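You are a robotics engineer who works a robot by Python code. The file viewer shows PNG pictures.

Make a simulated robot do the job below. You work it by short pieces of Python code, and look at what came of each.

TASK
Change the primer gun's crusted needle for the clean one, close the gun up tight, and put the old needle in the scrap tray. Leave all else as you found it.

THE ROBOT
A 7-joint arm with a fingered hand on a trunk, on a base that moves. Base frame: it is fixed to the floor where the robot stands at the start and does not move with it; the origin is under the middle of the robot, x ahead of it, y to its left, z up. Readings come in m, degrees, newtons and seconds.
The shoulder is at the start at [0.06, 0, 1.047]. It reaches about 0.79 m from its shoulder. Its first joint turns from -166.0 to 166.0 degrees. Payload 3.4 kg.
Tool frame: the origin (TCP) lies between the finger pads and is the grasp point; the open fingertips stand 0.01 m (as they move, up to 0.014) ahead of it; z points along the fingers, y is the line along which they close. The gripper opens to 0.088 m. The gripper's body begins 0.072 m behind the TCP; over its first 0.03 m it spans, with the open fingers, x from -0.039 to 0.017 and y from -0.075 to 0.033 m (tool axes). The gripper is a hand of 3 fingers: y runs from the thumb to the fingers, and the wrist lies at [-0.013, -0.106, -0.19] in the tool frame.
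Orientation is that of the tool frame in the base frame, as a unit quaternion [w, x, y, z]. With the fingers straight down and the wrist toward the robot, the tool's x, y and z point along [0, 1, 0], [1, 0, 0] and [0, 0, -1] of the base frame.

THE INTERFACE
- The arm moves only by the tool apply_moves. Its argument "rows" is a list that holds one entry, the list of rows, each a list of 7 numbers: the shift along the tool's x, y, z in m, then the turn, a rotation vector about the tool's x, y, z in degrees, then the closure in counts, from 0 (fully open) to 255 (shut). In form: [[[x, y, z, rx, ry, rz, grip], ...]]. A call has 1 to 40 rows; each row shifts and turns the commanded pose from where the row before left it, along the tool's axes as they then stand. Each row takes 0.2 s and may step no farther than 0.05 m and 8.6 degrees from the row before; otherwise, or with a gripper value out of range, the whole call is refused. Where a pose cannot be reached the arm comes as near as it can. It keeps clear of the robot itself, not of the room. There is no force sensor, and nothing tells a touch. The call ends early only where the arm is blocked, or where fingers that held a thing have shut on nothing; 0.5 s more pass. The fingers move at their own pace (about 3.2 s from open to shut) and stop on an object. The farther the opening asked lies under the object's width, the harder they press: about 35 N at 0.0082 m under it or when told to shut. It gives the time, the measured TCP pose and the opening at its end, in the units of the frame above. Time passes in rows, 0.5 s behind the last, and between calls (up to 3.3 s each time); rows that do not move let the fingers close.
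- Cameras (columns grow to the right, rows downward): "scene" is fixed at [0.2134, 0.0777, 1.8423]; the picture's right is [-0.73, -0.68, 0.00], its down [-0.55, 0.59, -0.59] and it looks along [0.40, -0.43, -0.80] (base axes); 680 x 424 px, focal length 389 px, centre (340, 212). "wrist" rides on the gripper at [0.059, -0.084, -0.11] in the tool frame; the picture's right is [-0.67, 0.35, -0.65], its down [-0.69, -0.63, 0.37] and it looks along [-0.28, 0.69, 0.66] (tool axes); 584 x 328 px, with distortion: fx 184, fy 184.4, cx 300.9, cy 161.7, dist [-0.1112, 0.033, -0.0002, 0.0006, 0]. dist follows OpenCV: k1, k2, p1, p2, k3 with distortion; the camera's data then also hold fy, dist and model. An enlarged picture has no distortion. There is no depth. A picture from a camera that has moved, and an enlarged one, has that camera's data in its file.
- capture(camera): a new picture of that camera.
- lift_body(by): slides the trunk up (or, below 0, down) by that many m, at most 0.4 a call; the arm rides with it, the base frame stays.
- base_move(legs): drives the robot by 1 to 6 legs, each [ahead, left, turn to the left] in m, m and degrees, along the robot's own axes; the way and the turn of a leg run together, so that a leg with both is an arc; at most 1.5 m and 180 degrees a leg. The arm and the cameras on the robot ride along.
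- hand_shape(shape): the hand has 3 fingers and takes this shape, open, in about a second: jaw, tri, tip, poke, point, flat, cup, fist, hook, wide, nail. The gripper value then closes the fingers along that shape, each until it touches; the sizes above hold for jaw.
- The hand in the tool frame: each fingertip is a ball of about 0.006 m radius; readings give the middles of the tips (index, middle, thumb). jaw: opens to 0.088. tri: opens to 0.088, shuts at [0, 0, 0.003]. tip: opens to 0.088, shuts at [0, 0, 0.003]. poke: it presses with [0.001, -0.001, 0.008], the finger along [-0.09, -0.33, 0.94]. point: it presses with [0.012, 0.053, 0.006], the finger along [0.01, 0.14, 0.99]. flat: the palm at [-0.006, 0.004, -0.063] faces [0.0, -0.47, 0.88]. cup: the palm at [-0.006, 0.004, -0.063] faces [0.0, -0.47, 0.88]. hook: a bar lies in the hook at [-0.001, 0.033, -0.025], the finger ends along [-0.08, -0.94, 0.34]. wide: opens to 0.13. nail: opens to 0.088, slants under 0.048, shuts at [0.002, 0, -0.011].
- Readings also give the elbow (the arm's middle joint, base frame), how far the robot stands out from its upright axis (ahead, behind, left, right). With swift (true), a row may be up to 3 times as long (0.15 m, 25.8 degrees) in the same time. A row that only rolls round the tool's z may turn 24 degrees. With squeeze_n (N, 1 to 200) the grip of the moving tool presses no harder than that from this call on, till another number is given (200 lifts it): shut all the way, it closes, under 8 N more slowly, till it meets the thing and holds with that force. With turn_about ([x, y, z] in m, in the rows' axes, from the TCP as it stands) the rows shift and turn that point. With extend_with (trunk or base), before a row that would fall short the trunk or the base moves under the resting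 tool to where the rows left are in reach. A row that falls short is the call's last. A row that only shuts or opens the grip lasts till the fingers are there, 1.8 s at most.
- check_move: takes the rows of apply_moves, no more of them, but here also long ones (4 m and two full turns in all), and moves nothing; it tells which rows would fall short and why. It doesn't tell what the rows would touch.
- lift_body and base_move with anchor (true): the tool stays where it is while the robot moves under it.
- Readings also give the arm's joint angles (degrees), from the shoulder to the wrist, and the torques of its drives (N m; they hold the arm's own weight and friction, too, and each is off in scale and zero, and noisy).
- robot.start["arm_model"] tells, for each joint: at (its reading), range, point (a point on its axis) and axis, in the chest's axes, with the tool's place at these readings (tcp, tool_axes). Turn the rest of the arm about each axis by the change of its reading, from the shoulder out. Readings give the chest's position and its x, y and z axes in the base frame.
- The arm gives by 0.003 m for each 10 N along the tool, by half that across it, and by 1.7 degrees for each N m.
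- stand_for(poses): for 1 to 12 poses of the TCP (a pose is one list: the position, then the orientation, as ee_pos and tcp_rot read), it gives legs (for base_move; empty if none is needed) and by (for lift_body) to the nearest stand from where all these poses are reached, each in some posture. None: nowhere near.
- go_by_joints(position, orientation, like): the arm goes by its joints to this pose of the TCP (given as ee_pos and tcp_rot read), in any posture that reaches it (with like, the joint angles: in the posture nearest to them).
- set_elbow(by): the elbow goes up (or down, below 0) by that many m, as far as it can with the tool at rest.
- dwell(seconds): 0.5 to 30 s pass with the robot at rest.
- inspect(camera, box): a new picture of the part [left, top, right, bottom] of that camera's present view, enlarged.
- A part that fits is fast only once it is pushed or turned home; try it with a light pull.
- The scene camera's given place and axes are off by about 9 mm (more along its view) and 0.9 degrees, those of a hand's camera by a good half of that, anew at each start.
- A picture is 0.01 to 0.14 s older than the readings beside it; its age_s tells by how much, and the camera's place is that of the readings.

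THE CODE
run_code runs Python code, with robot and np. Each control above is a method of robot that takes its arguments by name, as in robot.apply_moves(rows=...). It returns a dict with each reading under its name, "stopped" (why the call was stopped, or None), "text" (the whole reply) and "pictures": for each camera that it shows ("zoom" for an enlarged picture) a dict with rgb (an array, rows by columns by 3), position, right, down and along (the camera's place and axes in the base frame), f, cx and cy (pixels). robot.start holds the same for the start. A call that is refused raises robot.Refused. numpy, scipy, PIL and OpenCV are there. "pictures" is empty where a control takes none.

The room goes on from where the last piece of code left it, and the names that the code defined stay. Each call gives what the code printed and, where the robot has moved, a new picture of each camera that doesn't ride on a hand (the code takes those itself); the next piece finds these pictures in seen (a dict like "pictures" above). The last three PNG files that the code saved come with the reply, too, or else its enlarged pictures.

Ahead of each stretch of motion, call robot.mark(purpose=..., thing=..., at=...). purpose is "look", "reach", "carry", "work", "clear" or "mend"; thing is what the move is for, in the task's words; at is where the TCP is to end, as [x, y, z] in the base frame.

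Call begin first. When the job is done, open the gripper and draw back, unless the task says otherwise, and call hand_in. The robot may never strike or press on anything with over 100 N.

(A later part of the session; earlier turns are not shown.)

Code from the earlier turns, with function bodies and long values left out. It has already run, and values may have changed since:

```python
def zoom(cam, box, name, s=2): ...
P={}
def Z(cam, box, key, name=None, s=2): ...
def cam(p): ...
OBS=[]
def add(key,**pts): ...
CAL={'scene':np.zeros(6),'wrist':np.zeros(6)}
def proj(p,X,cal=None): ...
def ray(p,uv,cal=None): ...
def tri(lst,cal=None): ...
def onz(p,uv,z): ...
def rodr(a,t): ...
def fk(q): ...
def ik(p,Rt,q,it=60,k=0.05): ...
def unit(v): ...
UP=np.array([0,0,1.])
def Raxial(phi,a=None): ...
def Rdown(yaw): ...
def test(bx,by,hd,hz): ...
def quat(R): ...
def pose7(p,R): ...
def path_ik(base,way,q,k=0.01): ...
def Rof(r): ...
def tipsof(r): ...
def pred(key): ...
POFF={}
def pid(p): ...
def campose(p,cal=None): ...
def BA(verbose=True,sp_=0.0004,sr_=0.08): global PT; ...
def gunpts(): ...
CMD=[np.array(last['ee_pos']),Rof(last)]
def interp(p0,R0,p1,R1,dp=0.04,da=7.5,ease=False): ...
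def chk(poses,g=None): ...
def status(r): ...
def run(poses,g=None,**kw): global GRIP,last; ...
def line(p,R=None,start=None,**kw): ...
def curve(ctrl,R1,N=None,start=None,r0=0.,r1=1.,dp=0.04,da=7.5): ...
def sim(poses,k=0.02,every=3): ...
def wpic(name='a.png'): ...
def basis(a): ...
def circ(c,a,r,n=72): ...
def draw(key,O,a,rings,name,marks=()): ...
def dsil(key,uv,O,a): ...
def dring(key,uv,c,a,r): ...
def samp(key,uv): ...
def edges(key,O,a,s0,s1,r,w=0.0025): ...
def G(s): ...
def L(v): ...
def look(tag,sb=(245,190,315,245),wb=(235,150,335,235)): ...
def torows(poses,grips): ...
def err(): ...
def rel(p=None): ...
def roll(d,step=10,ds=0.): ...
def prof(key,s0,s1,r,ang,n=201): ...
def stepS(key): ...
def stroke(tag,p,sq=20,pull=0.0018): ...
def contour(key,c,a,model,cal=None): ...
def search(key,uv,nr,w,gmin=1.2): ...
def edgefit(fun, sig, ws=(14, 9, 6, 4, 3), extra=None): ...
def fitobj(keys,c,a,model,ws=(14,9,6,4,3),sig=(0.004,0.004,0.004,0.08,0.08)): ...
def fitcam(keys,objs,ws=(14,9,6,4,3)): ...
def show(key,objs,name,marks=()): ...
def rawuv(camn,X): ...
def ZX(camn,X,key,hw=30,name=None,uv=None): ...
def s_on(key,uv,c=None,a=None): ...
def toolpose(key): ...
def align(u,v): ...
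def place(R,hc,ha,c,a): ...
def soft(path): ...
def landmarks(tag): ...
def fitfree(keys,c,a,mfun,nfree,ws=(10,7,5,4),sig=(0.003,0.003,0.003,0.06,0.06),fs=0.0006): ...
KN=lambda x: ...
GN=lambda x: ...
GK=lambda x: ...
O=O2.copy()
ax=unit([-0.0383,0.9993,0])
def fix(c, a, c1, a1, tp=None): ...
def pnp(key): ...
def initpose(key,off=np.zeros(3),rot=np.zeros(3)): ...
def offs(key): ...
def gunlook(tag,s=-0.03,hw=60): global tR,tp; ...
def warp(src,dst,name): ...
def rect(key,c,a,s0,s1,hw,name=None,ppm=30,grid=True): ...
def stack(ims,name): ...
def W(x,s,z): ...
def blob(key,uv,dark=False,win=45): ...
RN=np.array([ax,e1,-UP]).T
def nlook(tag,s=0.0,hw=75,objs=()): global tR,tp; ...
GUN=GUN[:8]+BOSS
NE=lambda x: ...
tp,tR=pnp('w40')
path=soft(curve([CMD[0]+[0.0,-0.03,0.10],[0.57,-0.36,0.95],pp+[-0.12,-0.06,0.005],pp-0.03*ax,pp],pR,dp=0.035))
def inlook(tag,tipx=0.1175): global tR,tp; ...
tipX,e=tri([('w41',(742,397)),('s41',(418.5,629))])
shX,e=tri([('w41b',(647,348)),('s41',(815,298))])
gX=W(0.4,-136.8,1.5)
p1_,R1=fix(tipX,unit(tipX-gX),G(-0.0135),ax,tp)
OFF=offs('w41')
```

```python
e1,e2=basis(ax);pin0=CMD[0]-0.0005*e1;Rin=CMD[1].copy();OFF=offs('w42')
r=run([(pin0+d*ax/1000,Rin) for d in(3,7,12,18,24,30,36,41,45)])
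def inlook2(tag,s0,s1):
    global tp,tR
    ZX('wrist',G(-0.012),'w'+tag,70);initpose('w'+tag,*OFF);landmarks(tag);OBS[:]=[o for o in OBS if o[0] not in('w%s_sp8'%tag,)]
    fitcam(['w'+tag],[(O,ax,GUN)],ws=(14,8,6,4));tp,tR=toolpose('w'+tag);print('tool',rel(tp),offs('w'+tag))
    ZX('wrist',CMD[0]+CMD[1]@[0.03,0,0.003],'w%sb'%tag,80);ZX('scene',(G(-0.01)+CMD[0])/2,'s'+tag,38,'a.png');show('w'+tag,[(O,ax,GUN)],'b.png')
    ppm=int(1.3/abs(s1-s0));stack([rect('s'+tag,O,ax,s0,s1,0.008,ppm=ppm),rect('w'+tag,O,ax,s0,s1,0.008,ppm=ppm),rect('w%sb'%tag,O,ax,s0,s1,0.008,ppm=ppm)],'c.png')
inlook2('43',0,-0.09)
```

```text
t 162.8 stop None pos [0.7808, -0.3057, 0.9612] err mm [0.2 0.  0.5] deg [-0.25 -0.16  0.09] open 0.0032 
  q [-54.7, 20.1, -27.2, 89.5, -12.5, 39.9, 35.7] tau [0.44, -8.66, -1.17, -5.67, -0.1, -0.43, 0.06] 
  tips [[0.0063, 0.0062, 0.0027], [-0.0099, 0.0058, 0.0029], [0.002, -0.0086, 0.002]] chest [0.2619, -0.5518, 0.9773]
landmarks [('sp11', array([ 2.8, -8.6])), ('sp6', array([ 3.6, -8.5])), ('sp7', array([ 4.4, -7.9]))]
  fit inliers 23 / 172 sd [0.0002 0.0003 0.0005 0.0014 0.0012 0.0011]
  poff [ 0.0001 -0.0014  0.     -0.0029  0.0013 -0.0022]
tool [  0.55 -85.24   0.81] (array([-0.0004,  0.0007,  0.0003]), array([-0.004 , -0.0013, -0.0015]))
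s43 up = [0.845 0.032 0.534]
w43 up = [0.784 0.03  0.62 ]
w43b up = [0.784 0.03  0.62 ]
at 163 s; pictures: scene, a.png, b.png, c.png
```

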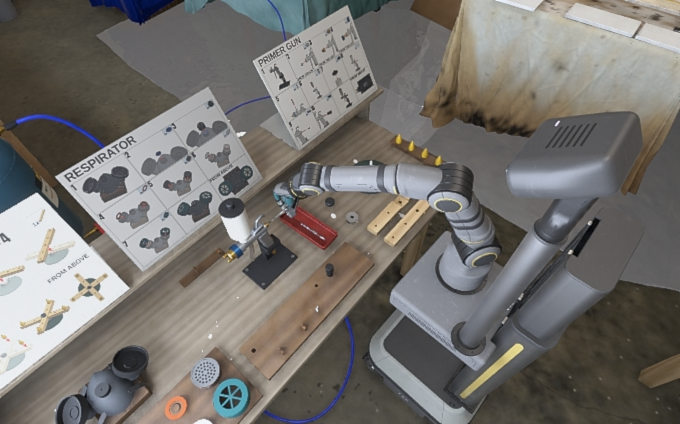

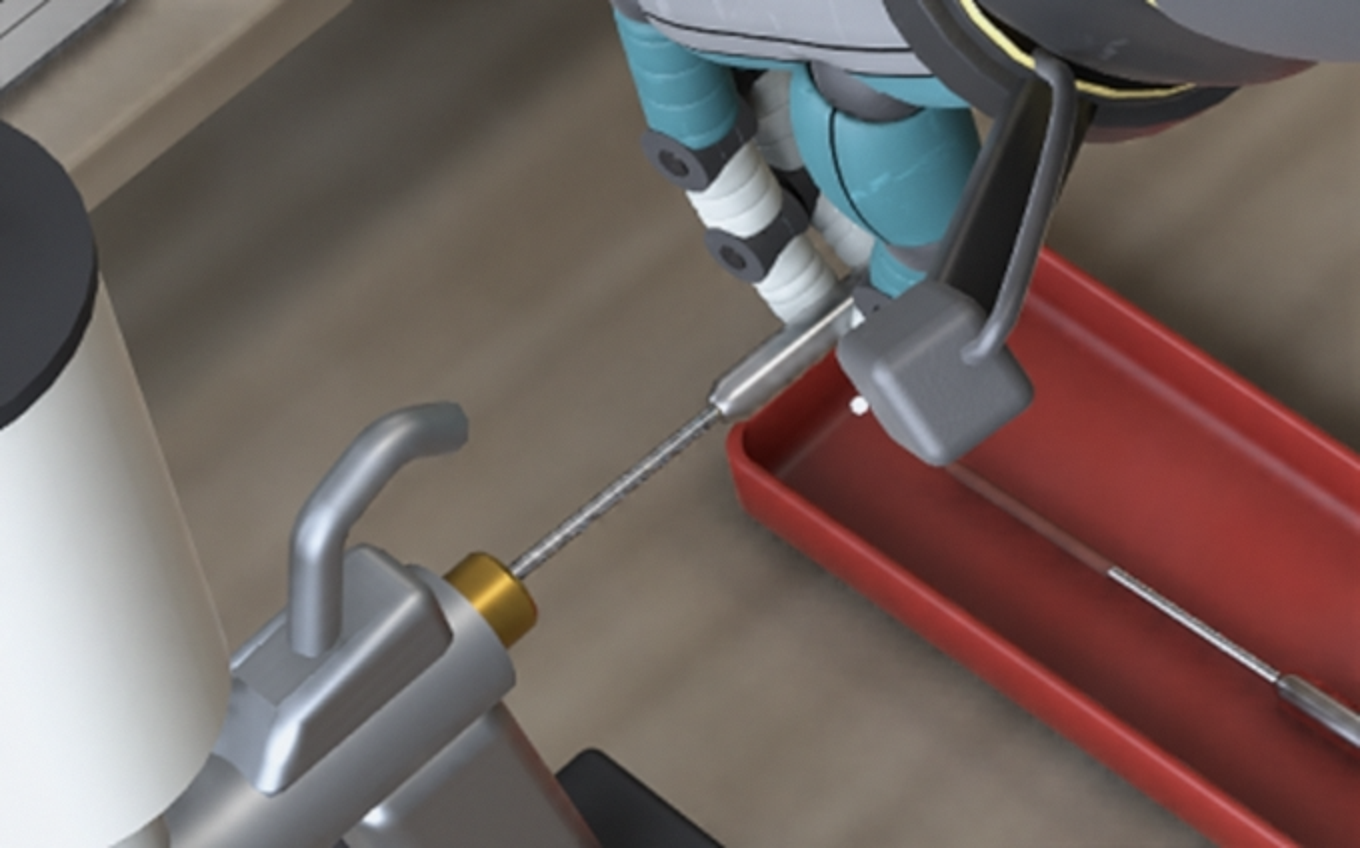

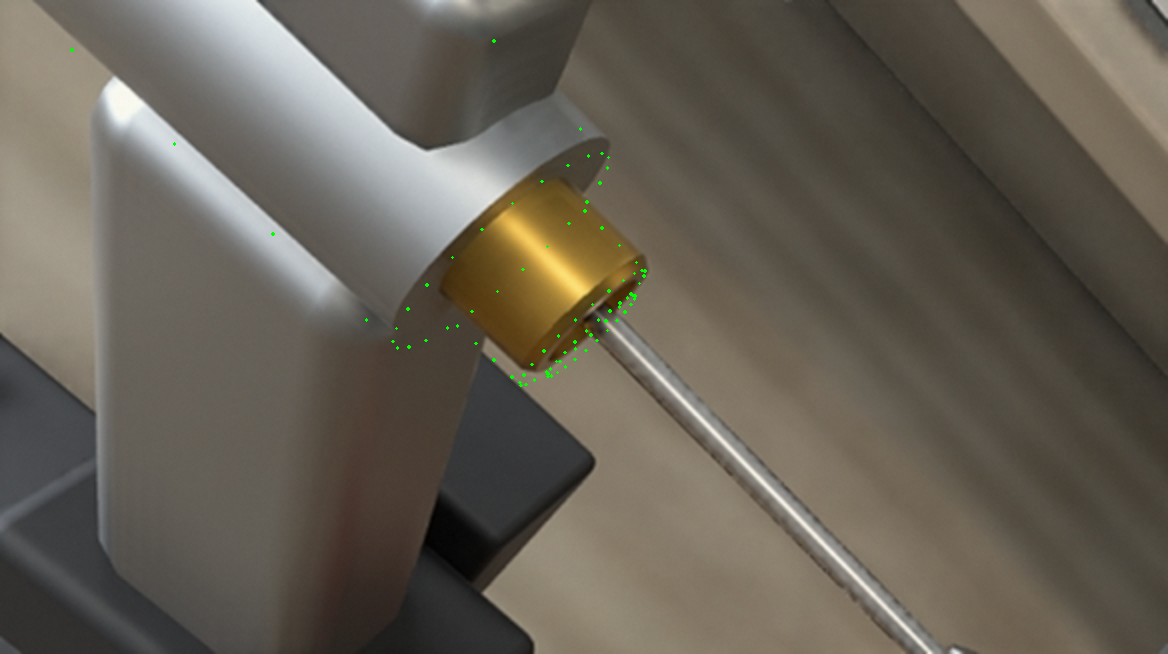

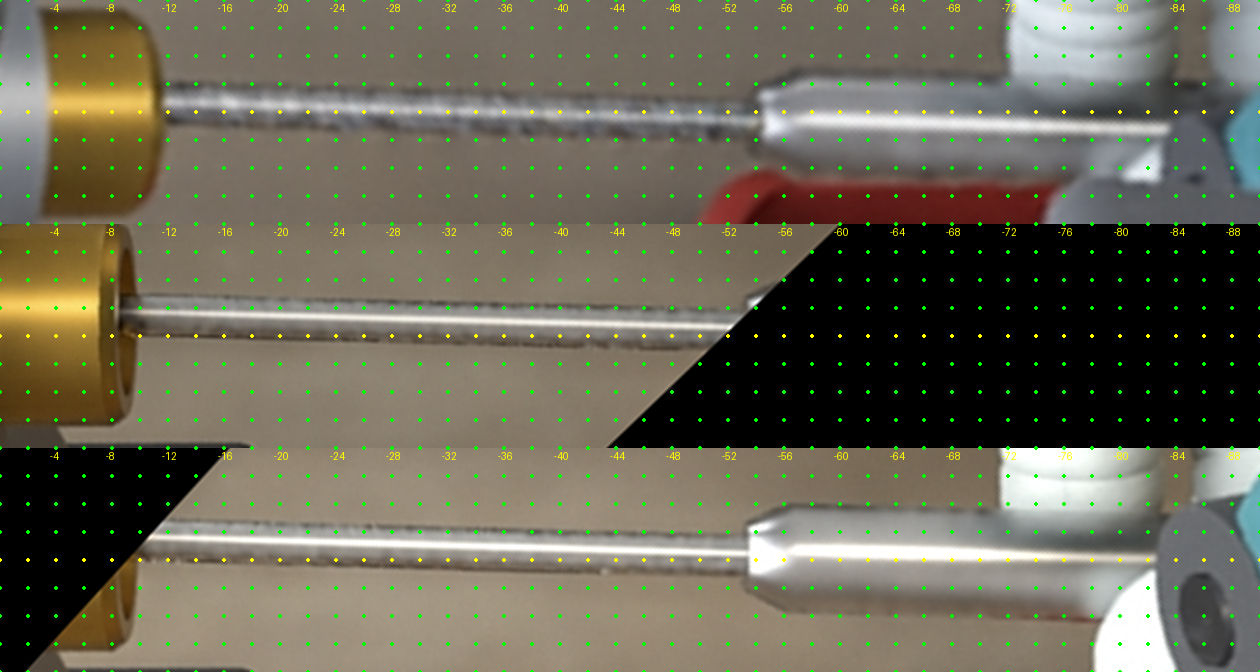

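```python
def score(keys,objs,cal):
    S=0
    for k in keys:
        for c,a,m in objs:
            uv,nr=contour(k,c,a,m,cal);H,Wd=P[k]['rgb'].shape[:2];ok=(uv[:,0]>4)&(uv[:,1]>4)&(uv[:,0]<2*Wd-4)&(uv[:,1]<2*H-4)
            S+=np.sqrt(np.linalg.norm(samp(k,uv+2*nr)-samp(k,uv-2*nr),axis=1))[ok].sum()
    return S
def fitcam2(keys,objs):
    d=pid(P[keys[0]]);x0=POFF.get(d,np.zeros(6));o,R=campose(P[keys[0]]);v=R.T@unit(objs[0][0]-o);b1,b2=basis(v)
    g=np.arange(-0.003,0.00301,0.00025);best=max((score(keys,objs,{**CAL,d:x0+np.r_[i*b1+j*b2,0,0,0]}),i,j) for i in g for j in g)
    POFF[d]=x0+np.r_[best[1]*b1+best[2]*b2,0,0,0];fitcam(keys,objs,ws=(5,4,3))
ZX('wrist',G(0.07),'w43g',70)
ZX('wrist',(PT['bolt1']+PT['bolt2'])/2,'w43p',90)
initpose('w43',*OFF);fitcam2(['w43','w43g'],[(O,ax,GUN)]);tp,tR=toolpose('w43');print('tool',rel(tp),offs('w43'))
show('w43',[(O,ax,GUN)],'b.png');show('w43p',[],'a.png',[PT['bolt%d'%i] for i in(1,2,3,4)])
stack([rect('s43',O,ax,0,-0.09,0.008,ppm=14),rect('w43',O,ax,0,-0.09,0.008,ppm=14),rect('w43b',O,ax,0,-0.09,0.008,ppm=14),rect('w42b',O,ax,-0.045,-0.135,0.008,ppm=14)],'c.png')
```

```text
fit inliers 66 / 344 sd [0.0001 0.0001 0.0001 0.0004 0.0011 0.0007]
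  poff [-0.0001  0.0005 -0.      0.0005  0.0026  0.001 ]
tool [ -0.27 -86.16   0.24] (array([-0.0011, -0.0003, -0.0003]), array([-0.0012, -0.0051, -0.0018]))
s43 up = [0.845 0.032 0.534]
w43 up = [0.778 0.03  0.628]
w43b up = [0.778 0.03  0.628]
w42b up = [0.787 0.03  0.617]
at 163 s; pictures: b.png, a.png, c.png
```

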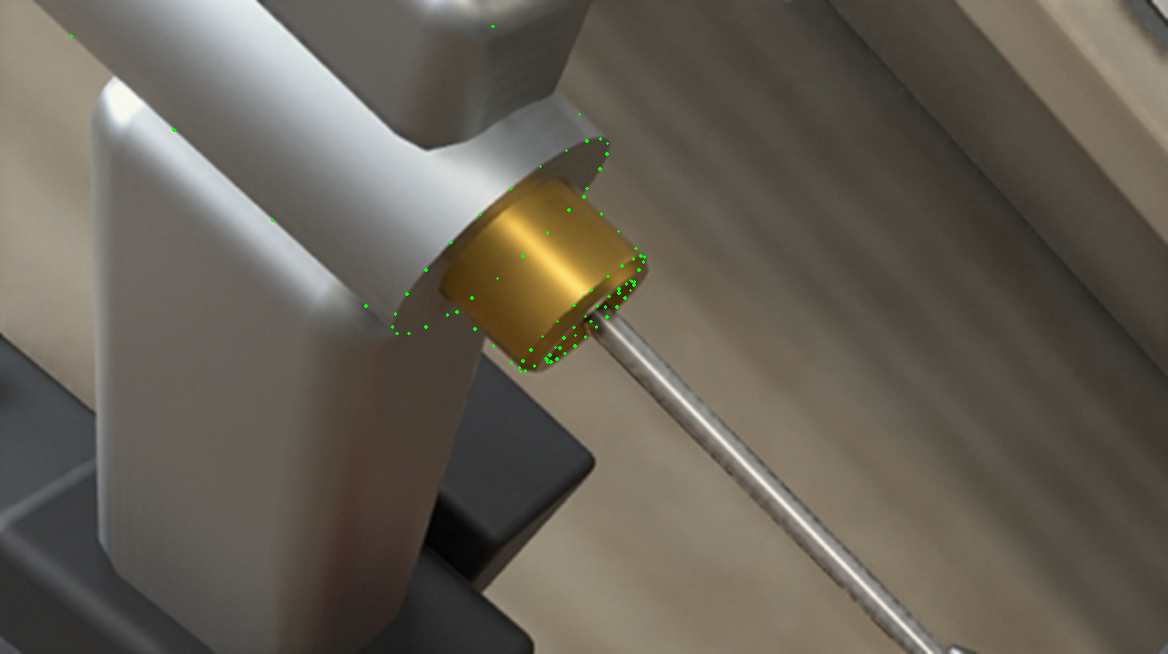

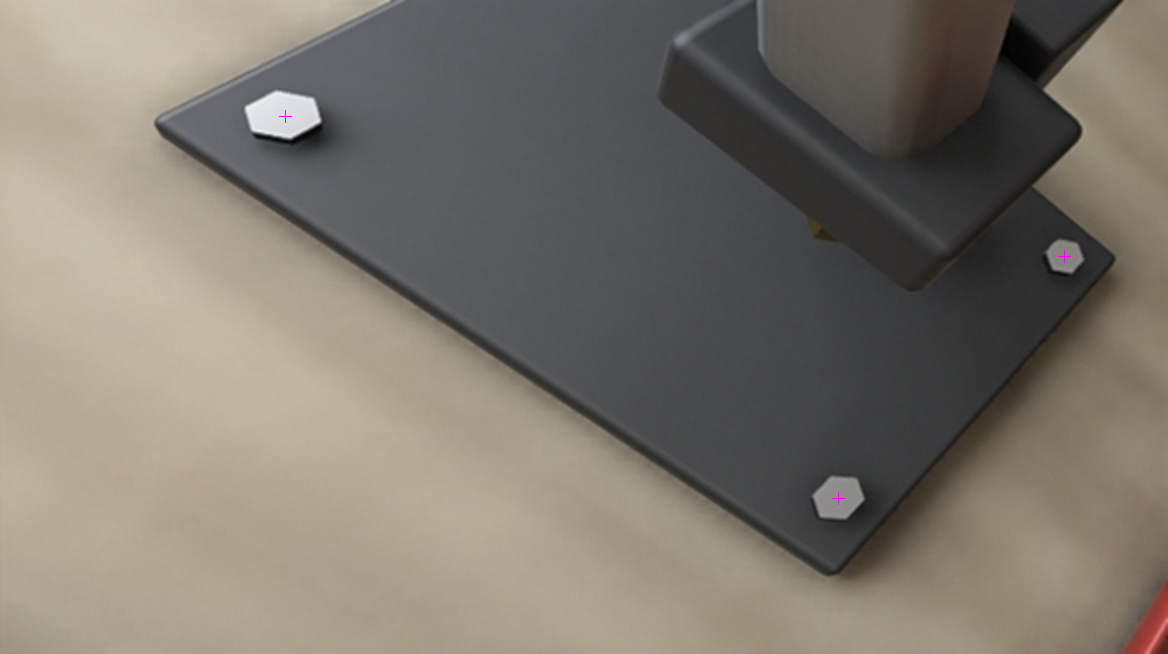

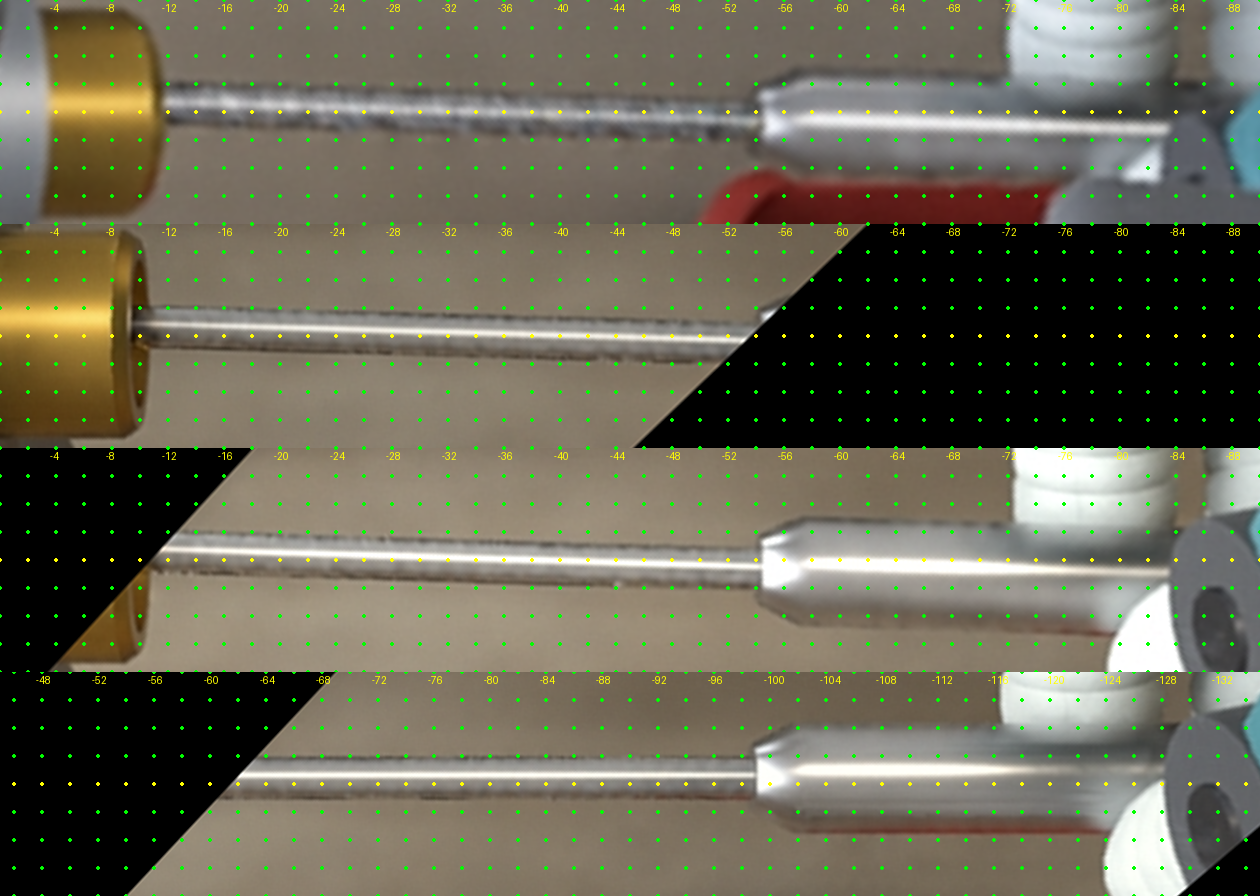

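```python
gX=W(-1.3,-86.2,-0.7);tX=W(2.2,31,-0.4);p1_,Rin=fix(gX,unit(tX-gX),G(-0.0835),ax,tp);OFF=offs('w43')
r=run([(p1_+d*ax/1000,Rin) for d in(0,3,7,12,17,22,27,31,34)])
def inlook2(tag,s0,s1):
    global tp,tR
    ZX('wrist',G(-0.018),'w'+tag,75);ZX('wrist',G(0.07),'w%sg'%tag,70);initpose('w'+tag,*OFF);landmarks(tag);OBS[:]=[o for o in OBS if o[0] not in('w%s_sp8'%tag,)]
    fitcam2(['w'+tag,'w%sg'%tag],[(O,ax,GUN)]);tp,tR=toolpose('w'+tag);print('tool',rel(tp),offs('w'+tag))
    ZX('wrist',CMD[0]+CMD[1]@[0.02,0,0.003],'w%sb'%tag,70);ZX('scene',(G(-0.01)+CMD[0])/2,'s'+tag,38,'a.png');show('w'+tag,[(O,ax,GUN)],'b.png')
    ppm=int(1.3/abs(s1-s0));stack([rect('s'+tag,O,ax,s0,s1,0.008,ppm=ppm),rect('w%sb'%tag,O,ax,s0,s1,0.008,ppm=ppm)],'c.png')
inlook2('44',0,-0.06)
```

```text
t 164.9 stop None pos [0.7805, -0.2683, 0.9619] err mm [-0.   0.7  0.5] deg [-0.1  -0.15  0.08] open 0.0027 
  q [-55.7, 24.5, -25.4, 83.0, -11.6, 42.5, 36.5] tau [0.32, -9.38, -1.25, -5.75, -0.13, -0.35, 0.05] 
  tips [[0.0063, 0.0062, 0.0027], [-0.0099, 0.0058, 0.0029], [0.001, -0.0096, 0.0016]] chest [0.2619, -0.5517, 0.9773]
landmarks [('sp11', array([-3. ,  3.9])), ('sp6', array([-3. , -0.1]))]
  fit inliers 49 / 272 sd [0.0002 0.0001 0.0001 0.0005 0.0011 0.0008]
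  poff [ 0.0005  0.0006 -0.0011  0.0008  0.      0.0025]
tool [  1.12 -49.59   1.6 ] (array([-0.001 , -0.0004,  0.0004]), array([-0.    , -0.0054, -0.0002]))
s44 up = [0.845 0.032 0.534]
w44b up = [0.78  0.03  0.625]
at 165 s; pictures: scene, a.png, b.png, c.png
```

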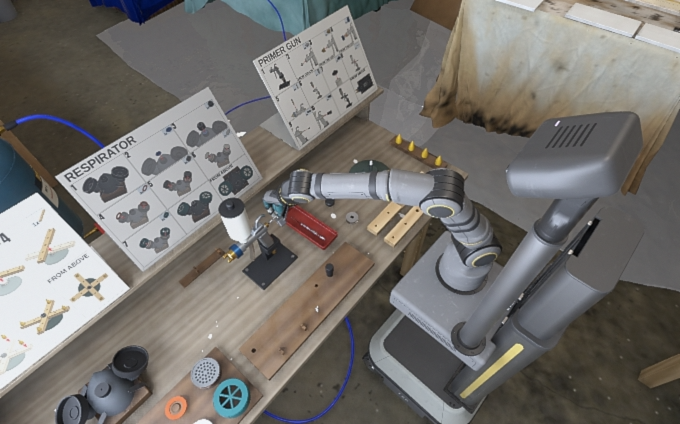

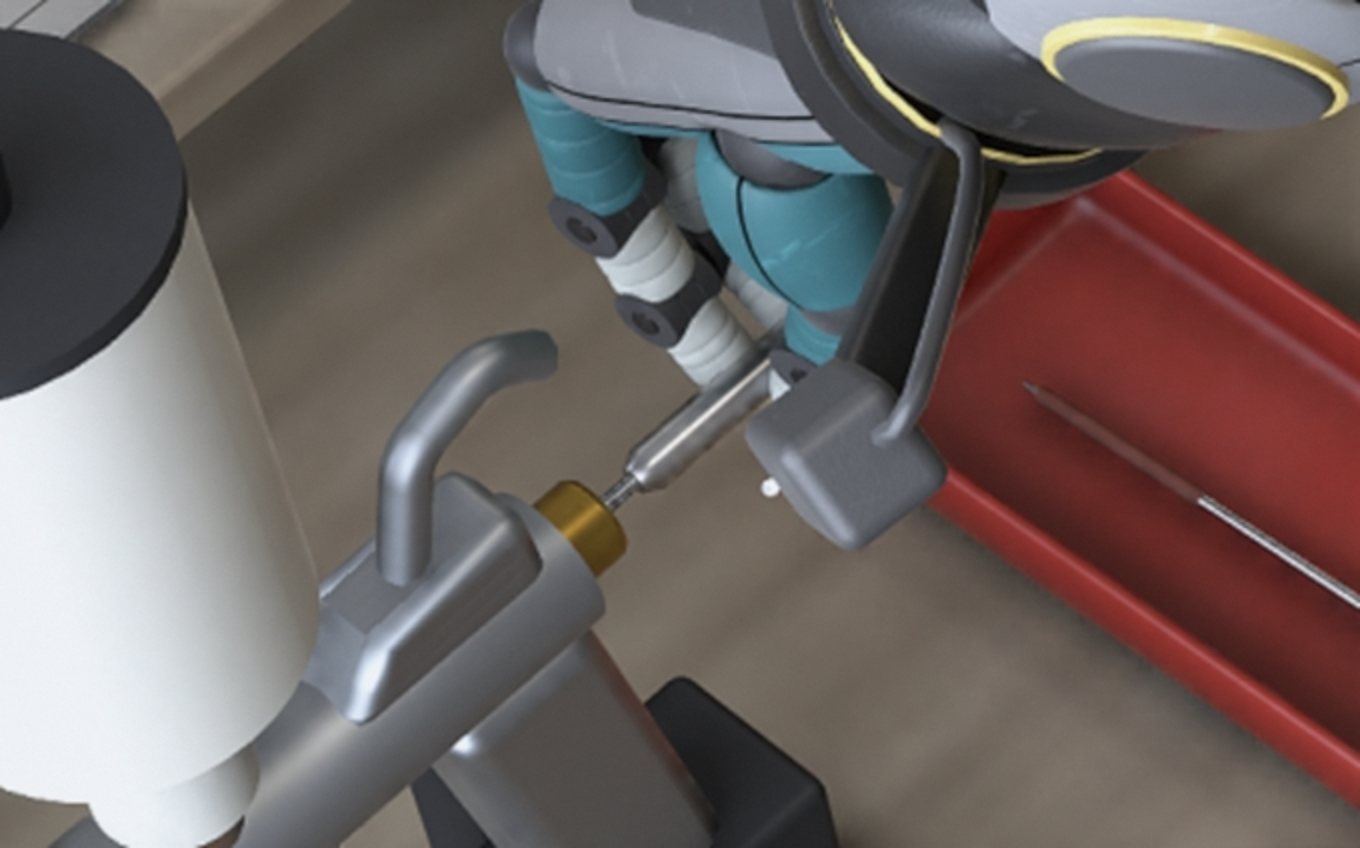

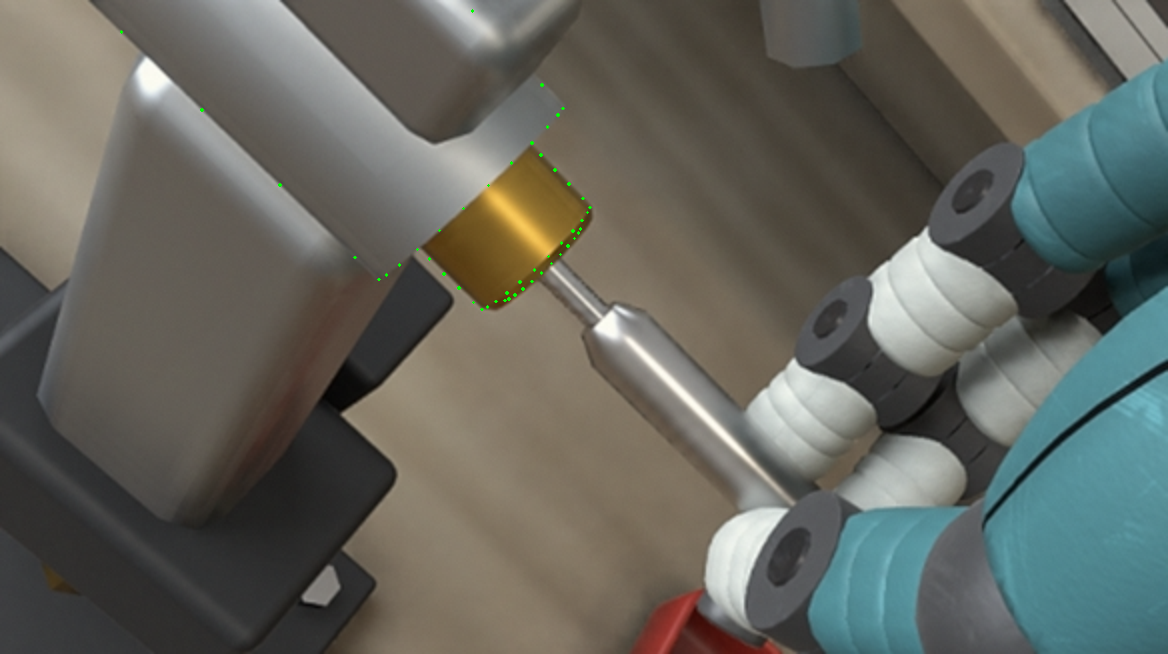

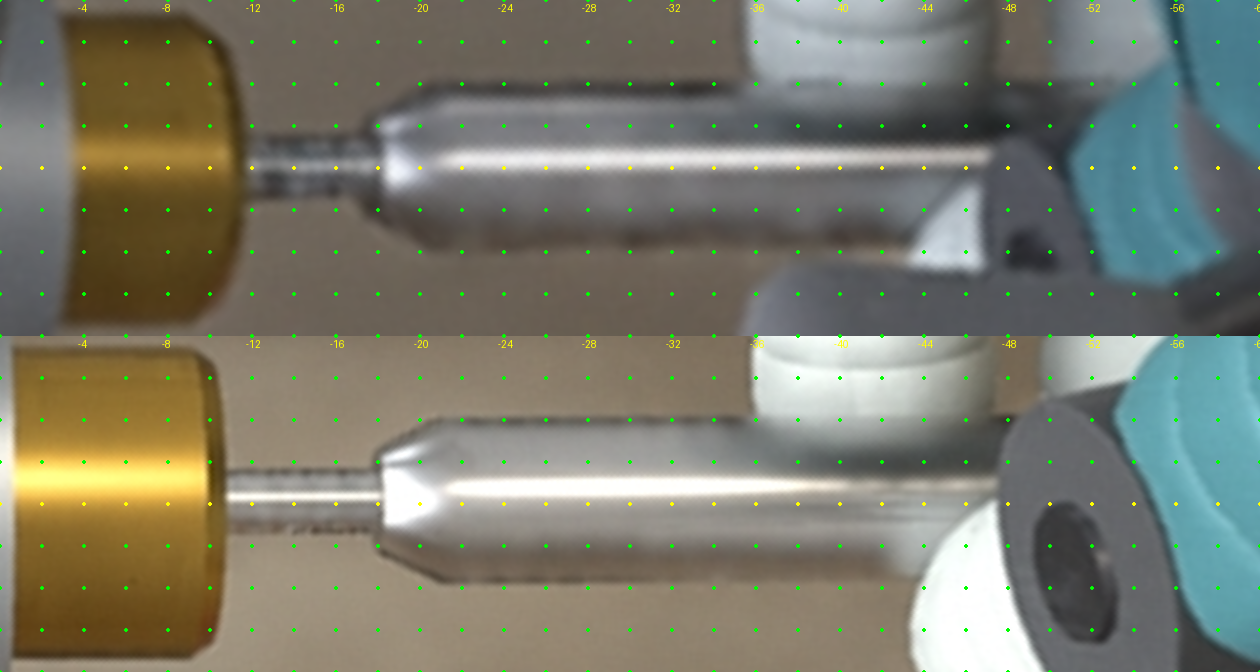

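```python
p=CMD[0]-0.0002*UP;OFF=offs('w44')
r=run([(p+d*ax/1000,Rin) for d in(3,7,11,15,19,22,24.5)])
inlook2('45',0,-0.06)
```

```text
t 167.1 stop None pos [0.78, -0.2445, 0.9607] err mm [ 0.4  0.  -0.5] deg [-0.1  -0.15  0.08] open 0.0027 
  q [-56.8, 27.9, -24.8, 78.3, -11.6, 44.6, 38.7] tau [0.35, -9.93, -1.2, -5.21, -0.08, -0.34, 0.02] 
  tips [[0.0063, 0.0062, 0.0027], [-0.0099, 0.0058, 0.0029], [0.001, -0.0096, 0.0016]] chest [0.2618, -0.5518, 0.9773]
landmarks [('sp1', array([ 5.9, -2.9])), ('sp11', array([4.2, 2. ])), ('sp6', array([4.7, 1.3]))]
  fit inliers 55 / 272 sd [0.0001 0.0001 0.0001 0.0004 0.0004 0.0004]
  poff [-0.0006  0.0009 -0.0001 -0.0015  0.002   0.0017]
tool [  1.07 -24.76   0.59] (array([-0.0011, -0.0001, -0.0004]), array([ 0.0002, -0.0049,  0.0004]))
s45 up = [0.845 0.032 0.534]
w45b up = [0.777 0.03  0.629]
at 167 s; pictures: scene, a.png, b.png, c.png
```

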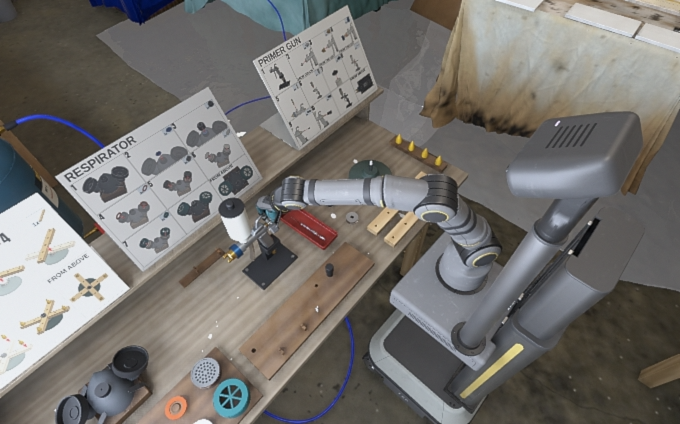

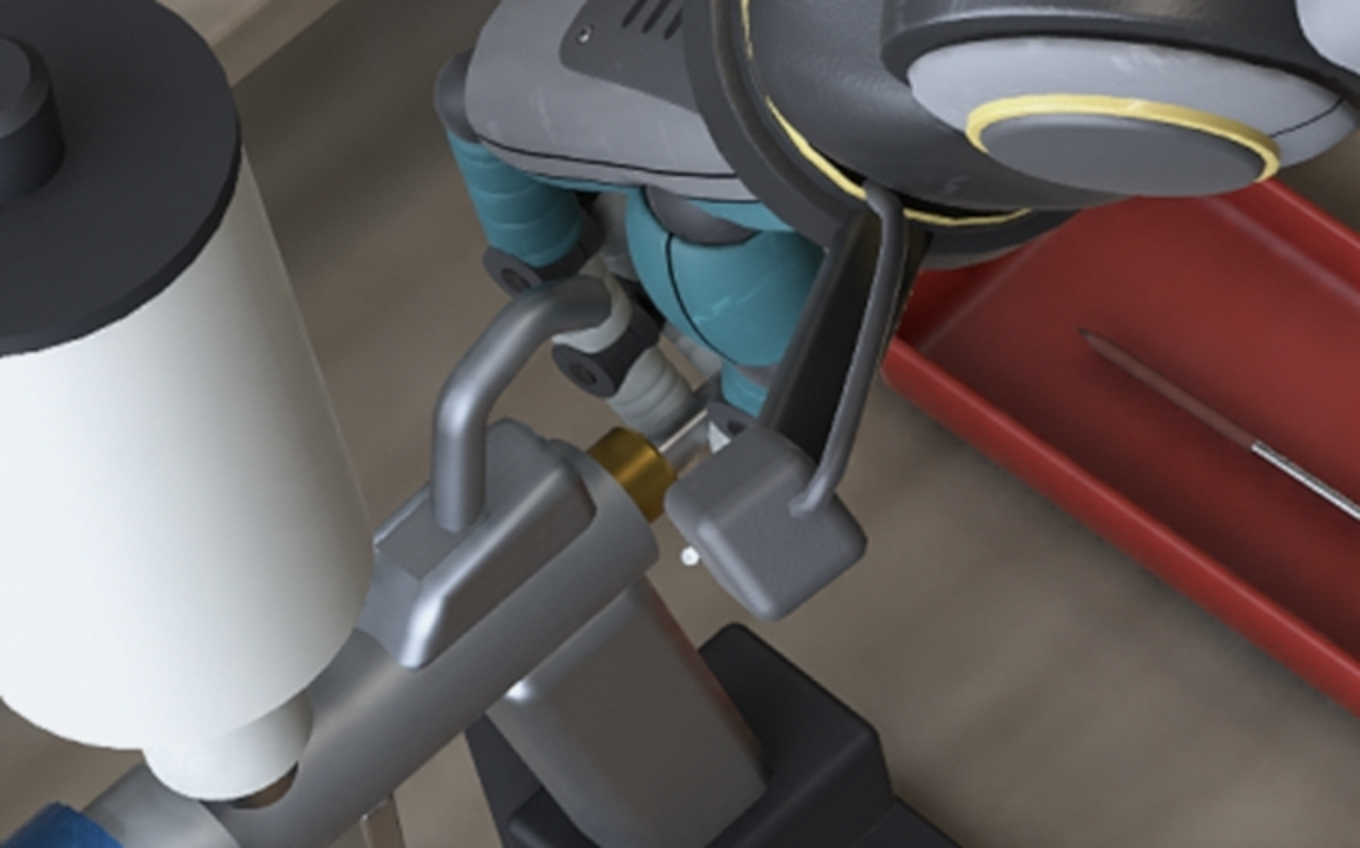

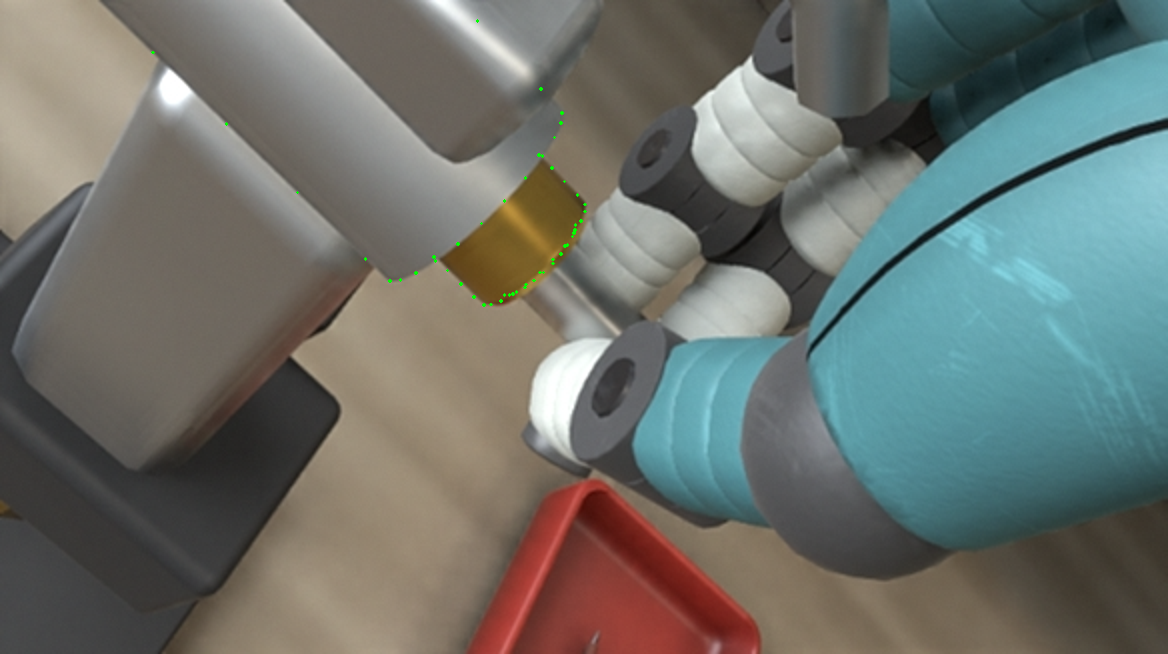

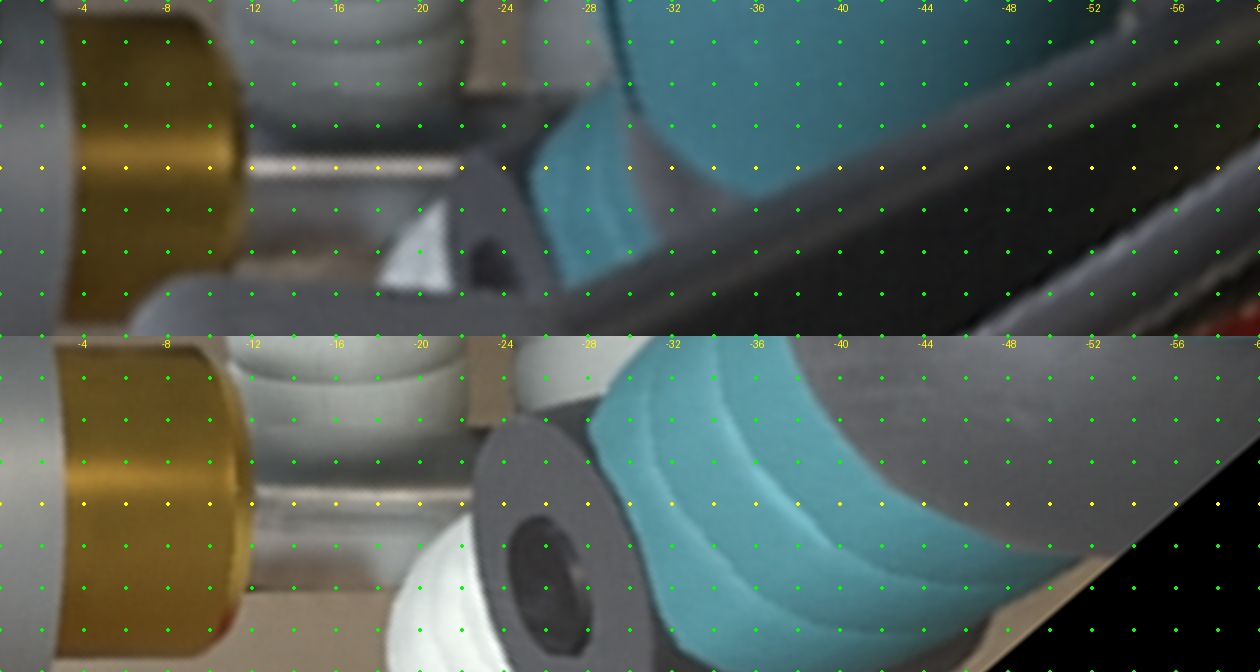

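```python
OFF=offs('w45');p=CMD[0].copy()
tgt=W(0.2,-36.2,2.0)-OFF[0]
robot.mark(purpose='work',thing="clean needle",at=L(W(0,-21,2)))
r=run([(p,Rin)]+line(tgt,RN,dp=0.006),195)
inlook2('46',0,-0.06)
```

```text
t 169.2 stop None pos [0.7786, -0.2548, 0.9619] err mm [-0.6  1.2 -0.7] deg [-0.24  0.08 -0.09] open 0.0191 
  q [-57.5, 27.0, -26.2, 79.8, -12.5, 45.3, 41.3] tau [0.08, -10.3, -1.66, -5.24, -0.24, -0.23, 0.06] 
  tips [[0.005, 0.016, 0.0025], [-0.0095, 0.0172, 0.0047], [0.001, -0.0173, 0.0025]] chest [0.2618, -0.5517, 0.9773]
landmarks [('sp11', array([ 0.7, -5. ])), ('sp6', array([ 4.4, -7.8]))]
  fit inliers 34 / 272 sd [0.0002 0.0001 0.0002 0.0006 0.0012 0.0008]
  poff [-0.0008 -0.0002 -0.0007  0.003   0.0014  0.0003]
tool [ -0.1  -34.98   1.89] (array([-0.0015,  0.0011, -0.0005]), array([-0.004 , -0.0028,  0.0004]))
s46 up = [0.845 0.032 0.534]
w46b up = [0.788 0.03  0.614]
at 169 s; pictures: scene, a.png, b.png, c.png
```

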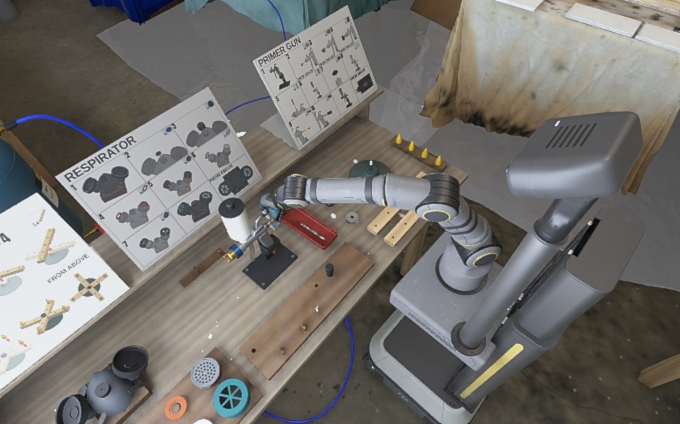

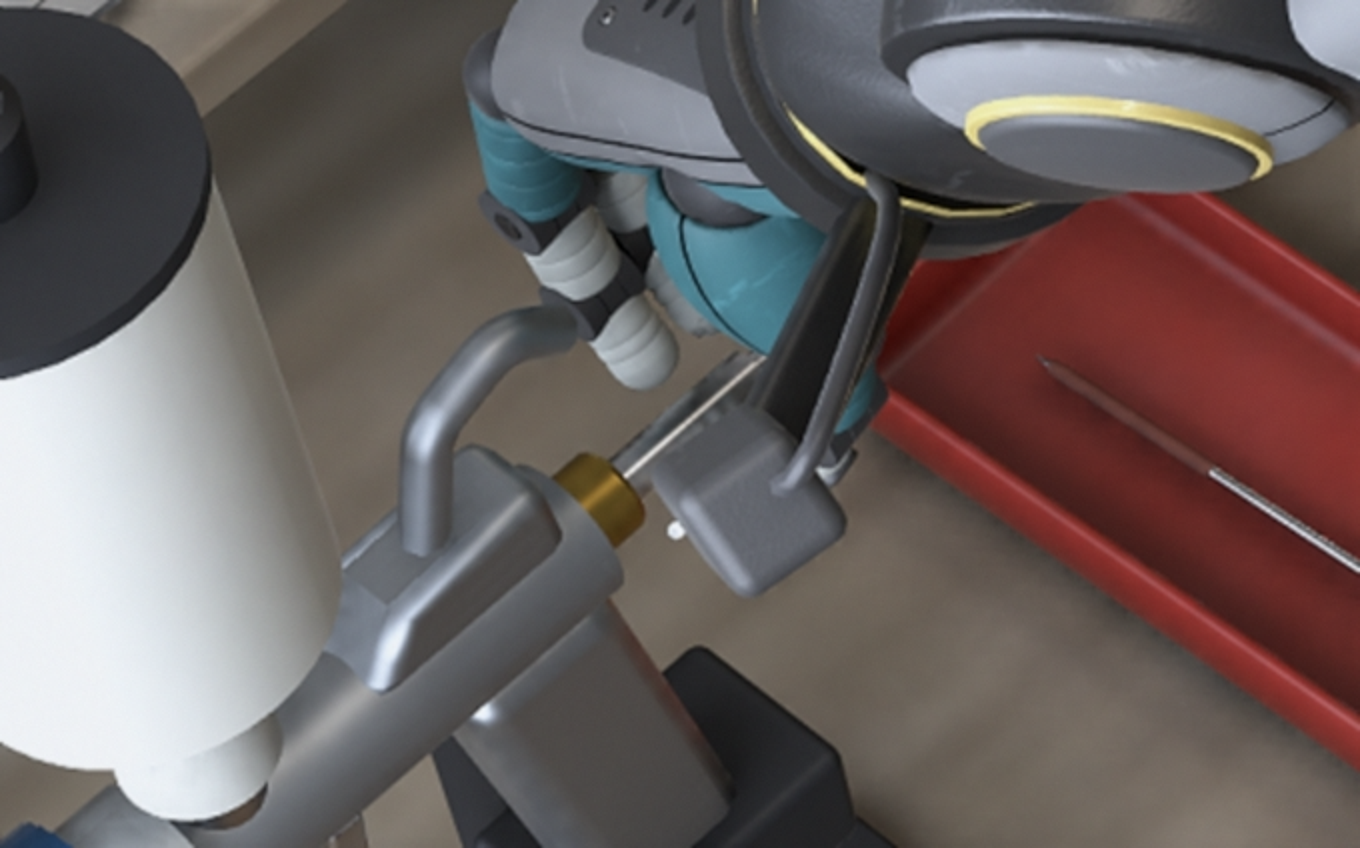

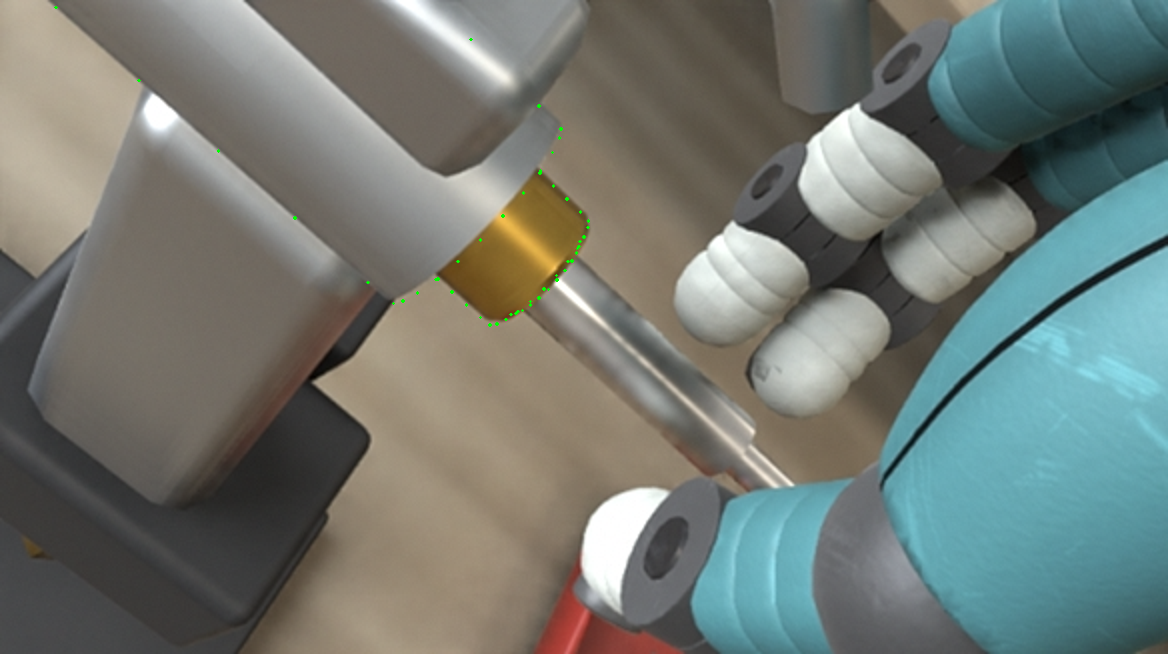

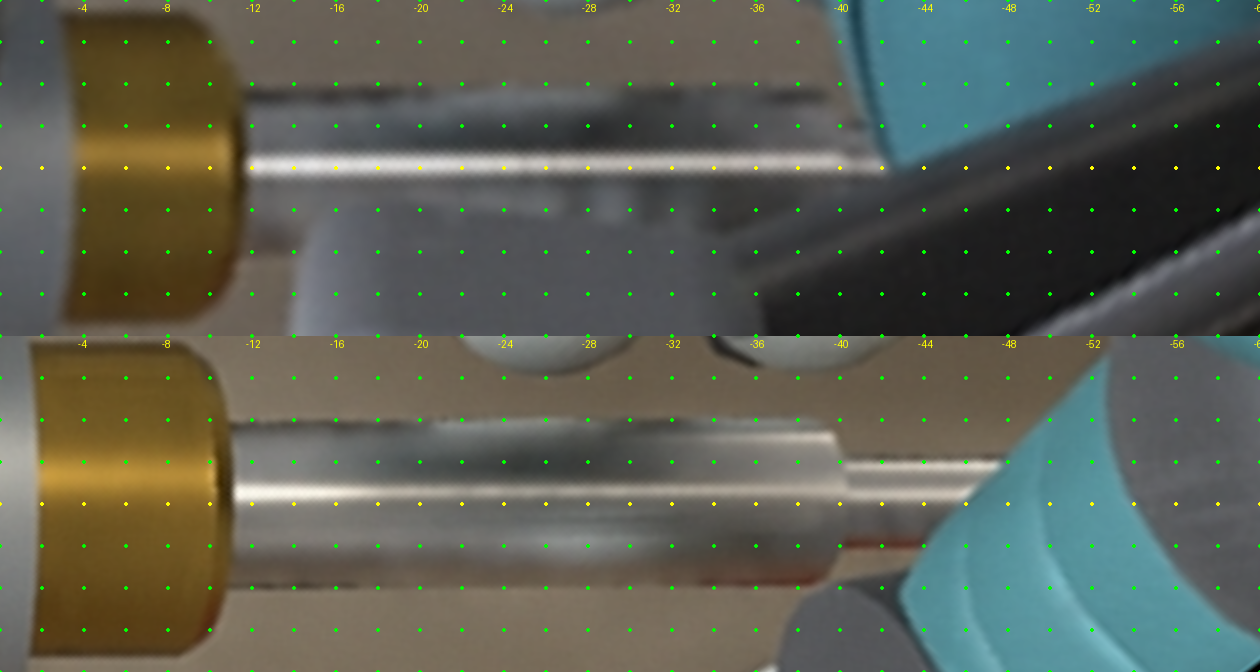

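```python
p=CMD[0]-0.0014*ax+0.0003*UP
r=run([(p,RN),(p,RN)],[195,255],squeeze_n=12)
tau0=np.array(r['joint torques'])
r=run([(p+d*ax/1000,RN) for d in(3,6.5,10,13,15,16.5,17.5)])
print(np.array(r['joint torques'])-tau0)
inlook2('47',0,-0.06)
```

```text
t 170.9 stop None pos [0.7782, -0.2569, 0.9627] err mm [-1.   0.5 -0.2] deg [-0.24  0.08 -0.09] open 0.0021 
  q [-57.4, 26.7, -26.2, 80.2, -12.5, 45.1, 41.2] tau [0.78, -9.84, -1.53, -5.59, -0.19, -0.33, 0.02] 
  tips [[0.005, 0.0077, 0.0039], [-0.0087, 0.0066, 0.0029], [-0.0003, -0.0069, 0.0018]] chest [0.2618, -0.5517, 0.9773]
t 172.7 stop None pos [0.7776, -0.2402, 0.963] err mm [-0.9 -0.3  0.1] deg [-0.24  0.08 -0.09] open 0.0015 
  q [-58.0, 29.2, -25.7, 76.4, -12.3, 47.0, 42.5] tau [0.02, -9.93, -1.34, -5.78, -0.17, -0.34, 0.08] 
  tips [[0.005, 0.0077, 0.0039], [-0.0087, 0.0066, 0.0029], [0.0001, -0.0076, 0.0016]] chest [0.2619, -0.5517, 0.9773]
[-0.76 -0.09  0.19 -0.19  0.02 -0.01  0.06]
landmarks [('sp1', array([ -6.8, -19.5])), ('sp11', array([ -2.3, -12.1])), ('sp6', array([  2.6, -15.1]))]
  fit inliers 54 / 272 sd [0.0001 0.0001 0.0001 0.0005 0.0004 0.0004]
  poff [-0.0004  0.0022  0.001  -0.0007  0.0007  0.0022]
tool [ -0.13 -20.35   1.51] (array([-0.0014, -0.0004, -0.0012]), array([-0.0034, -0.0011, -0.0013]))
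s47 up = [0.845 0.032 0.534]
w47b up = [0.789 0.03  0.614]
at 173 s; pictures: scene, a.png, b.png, c.png
```

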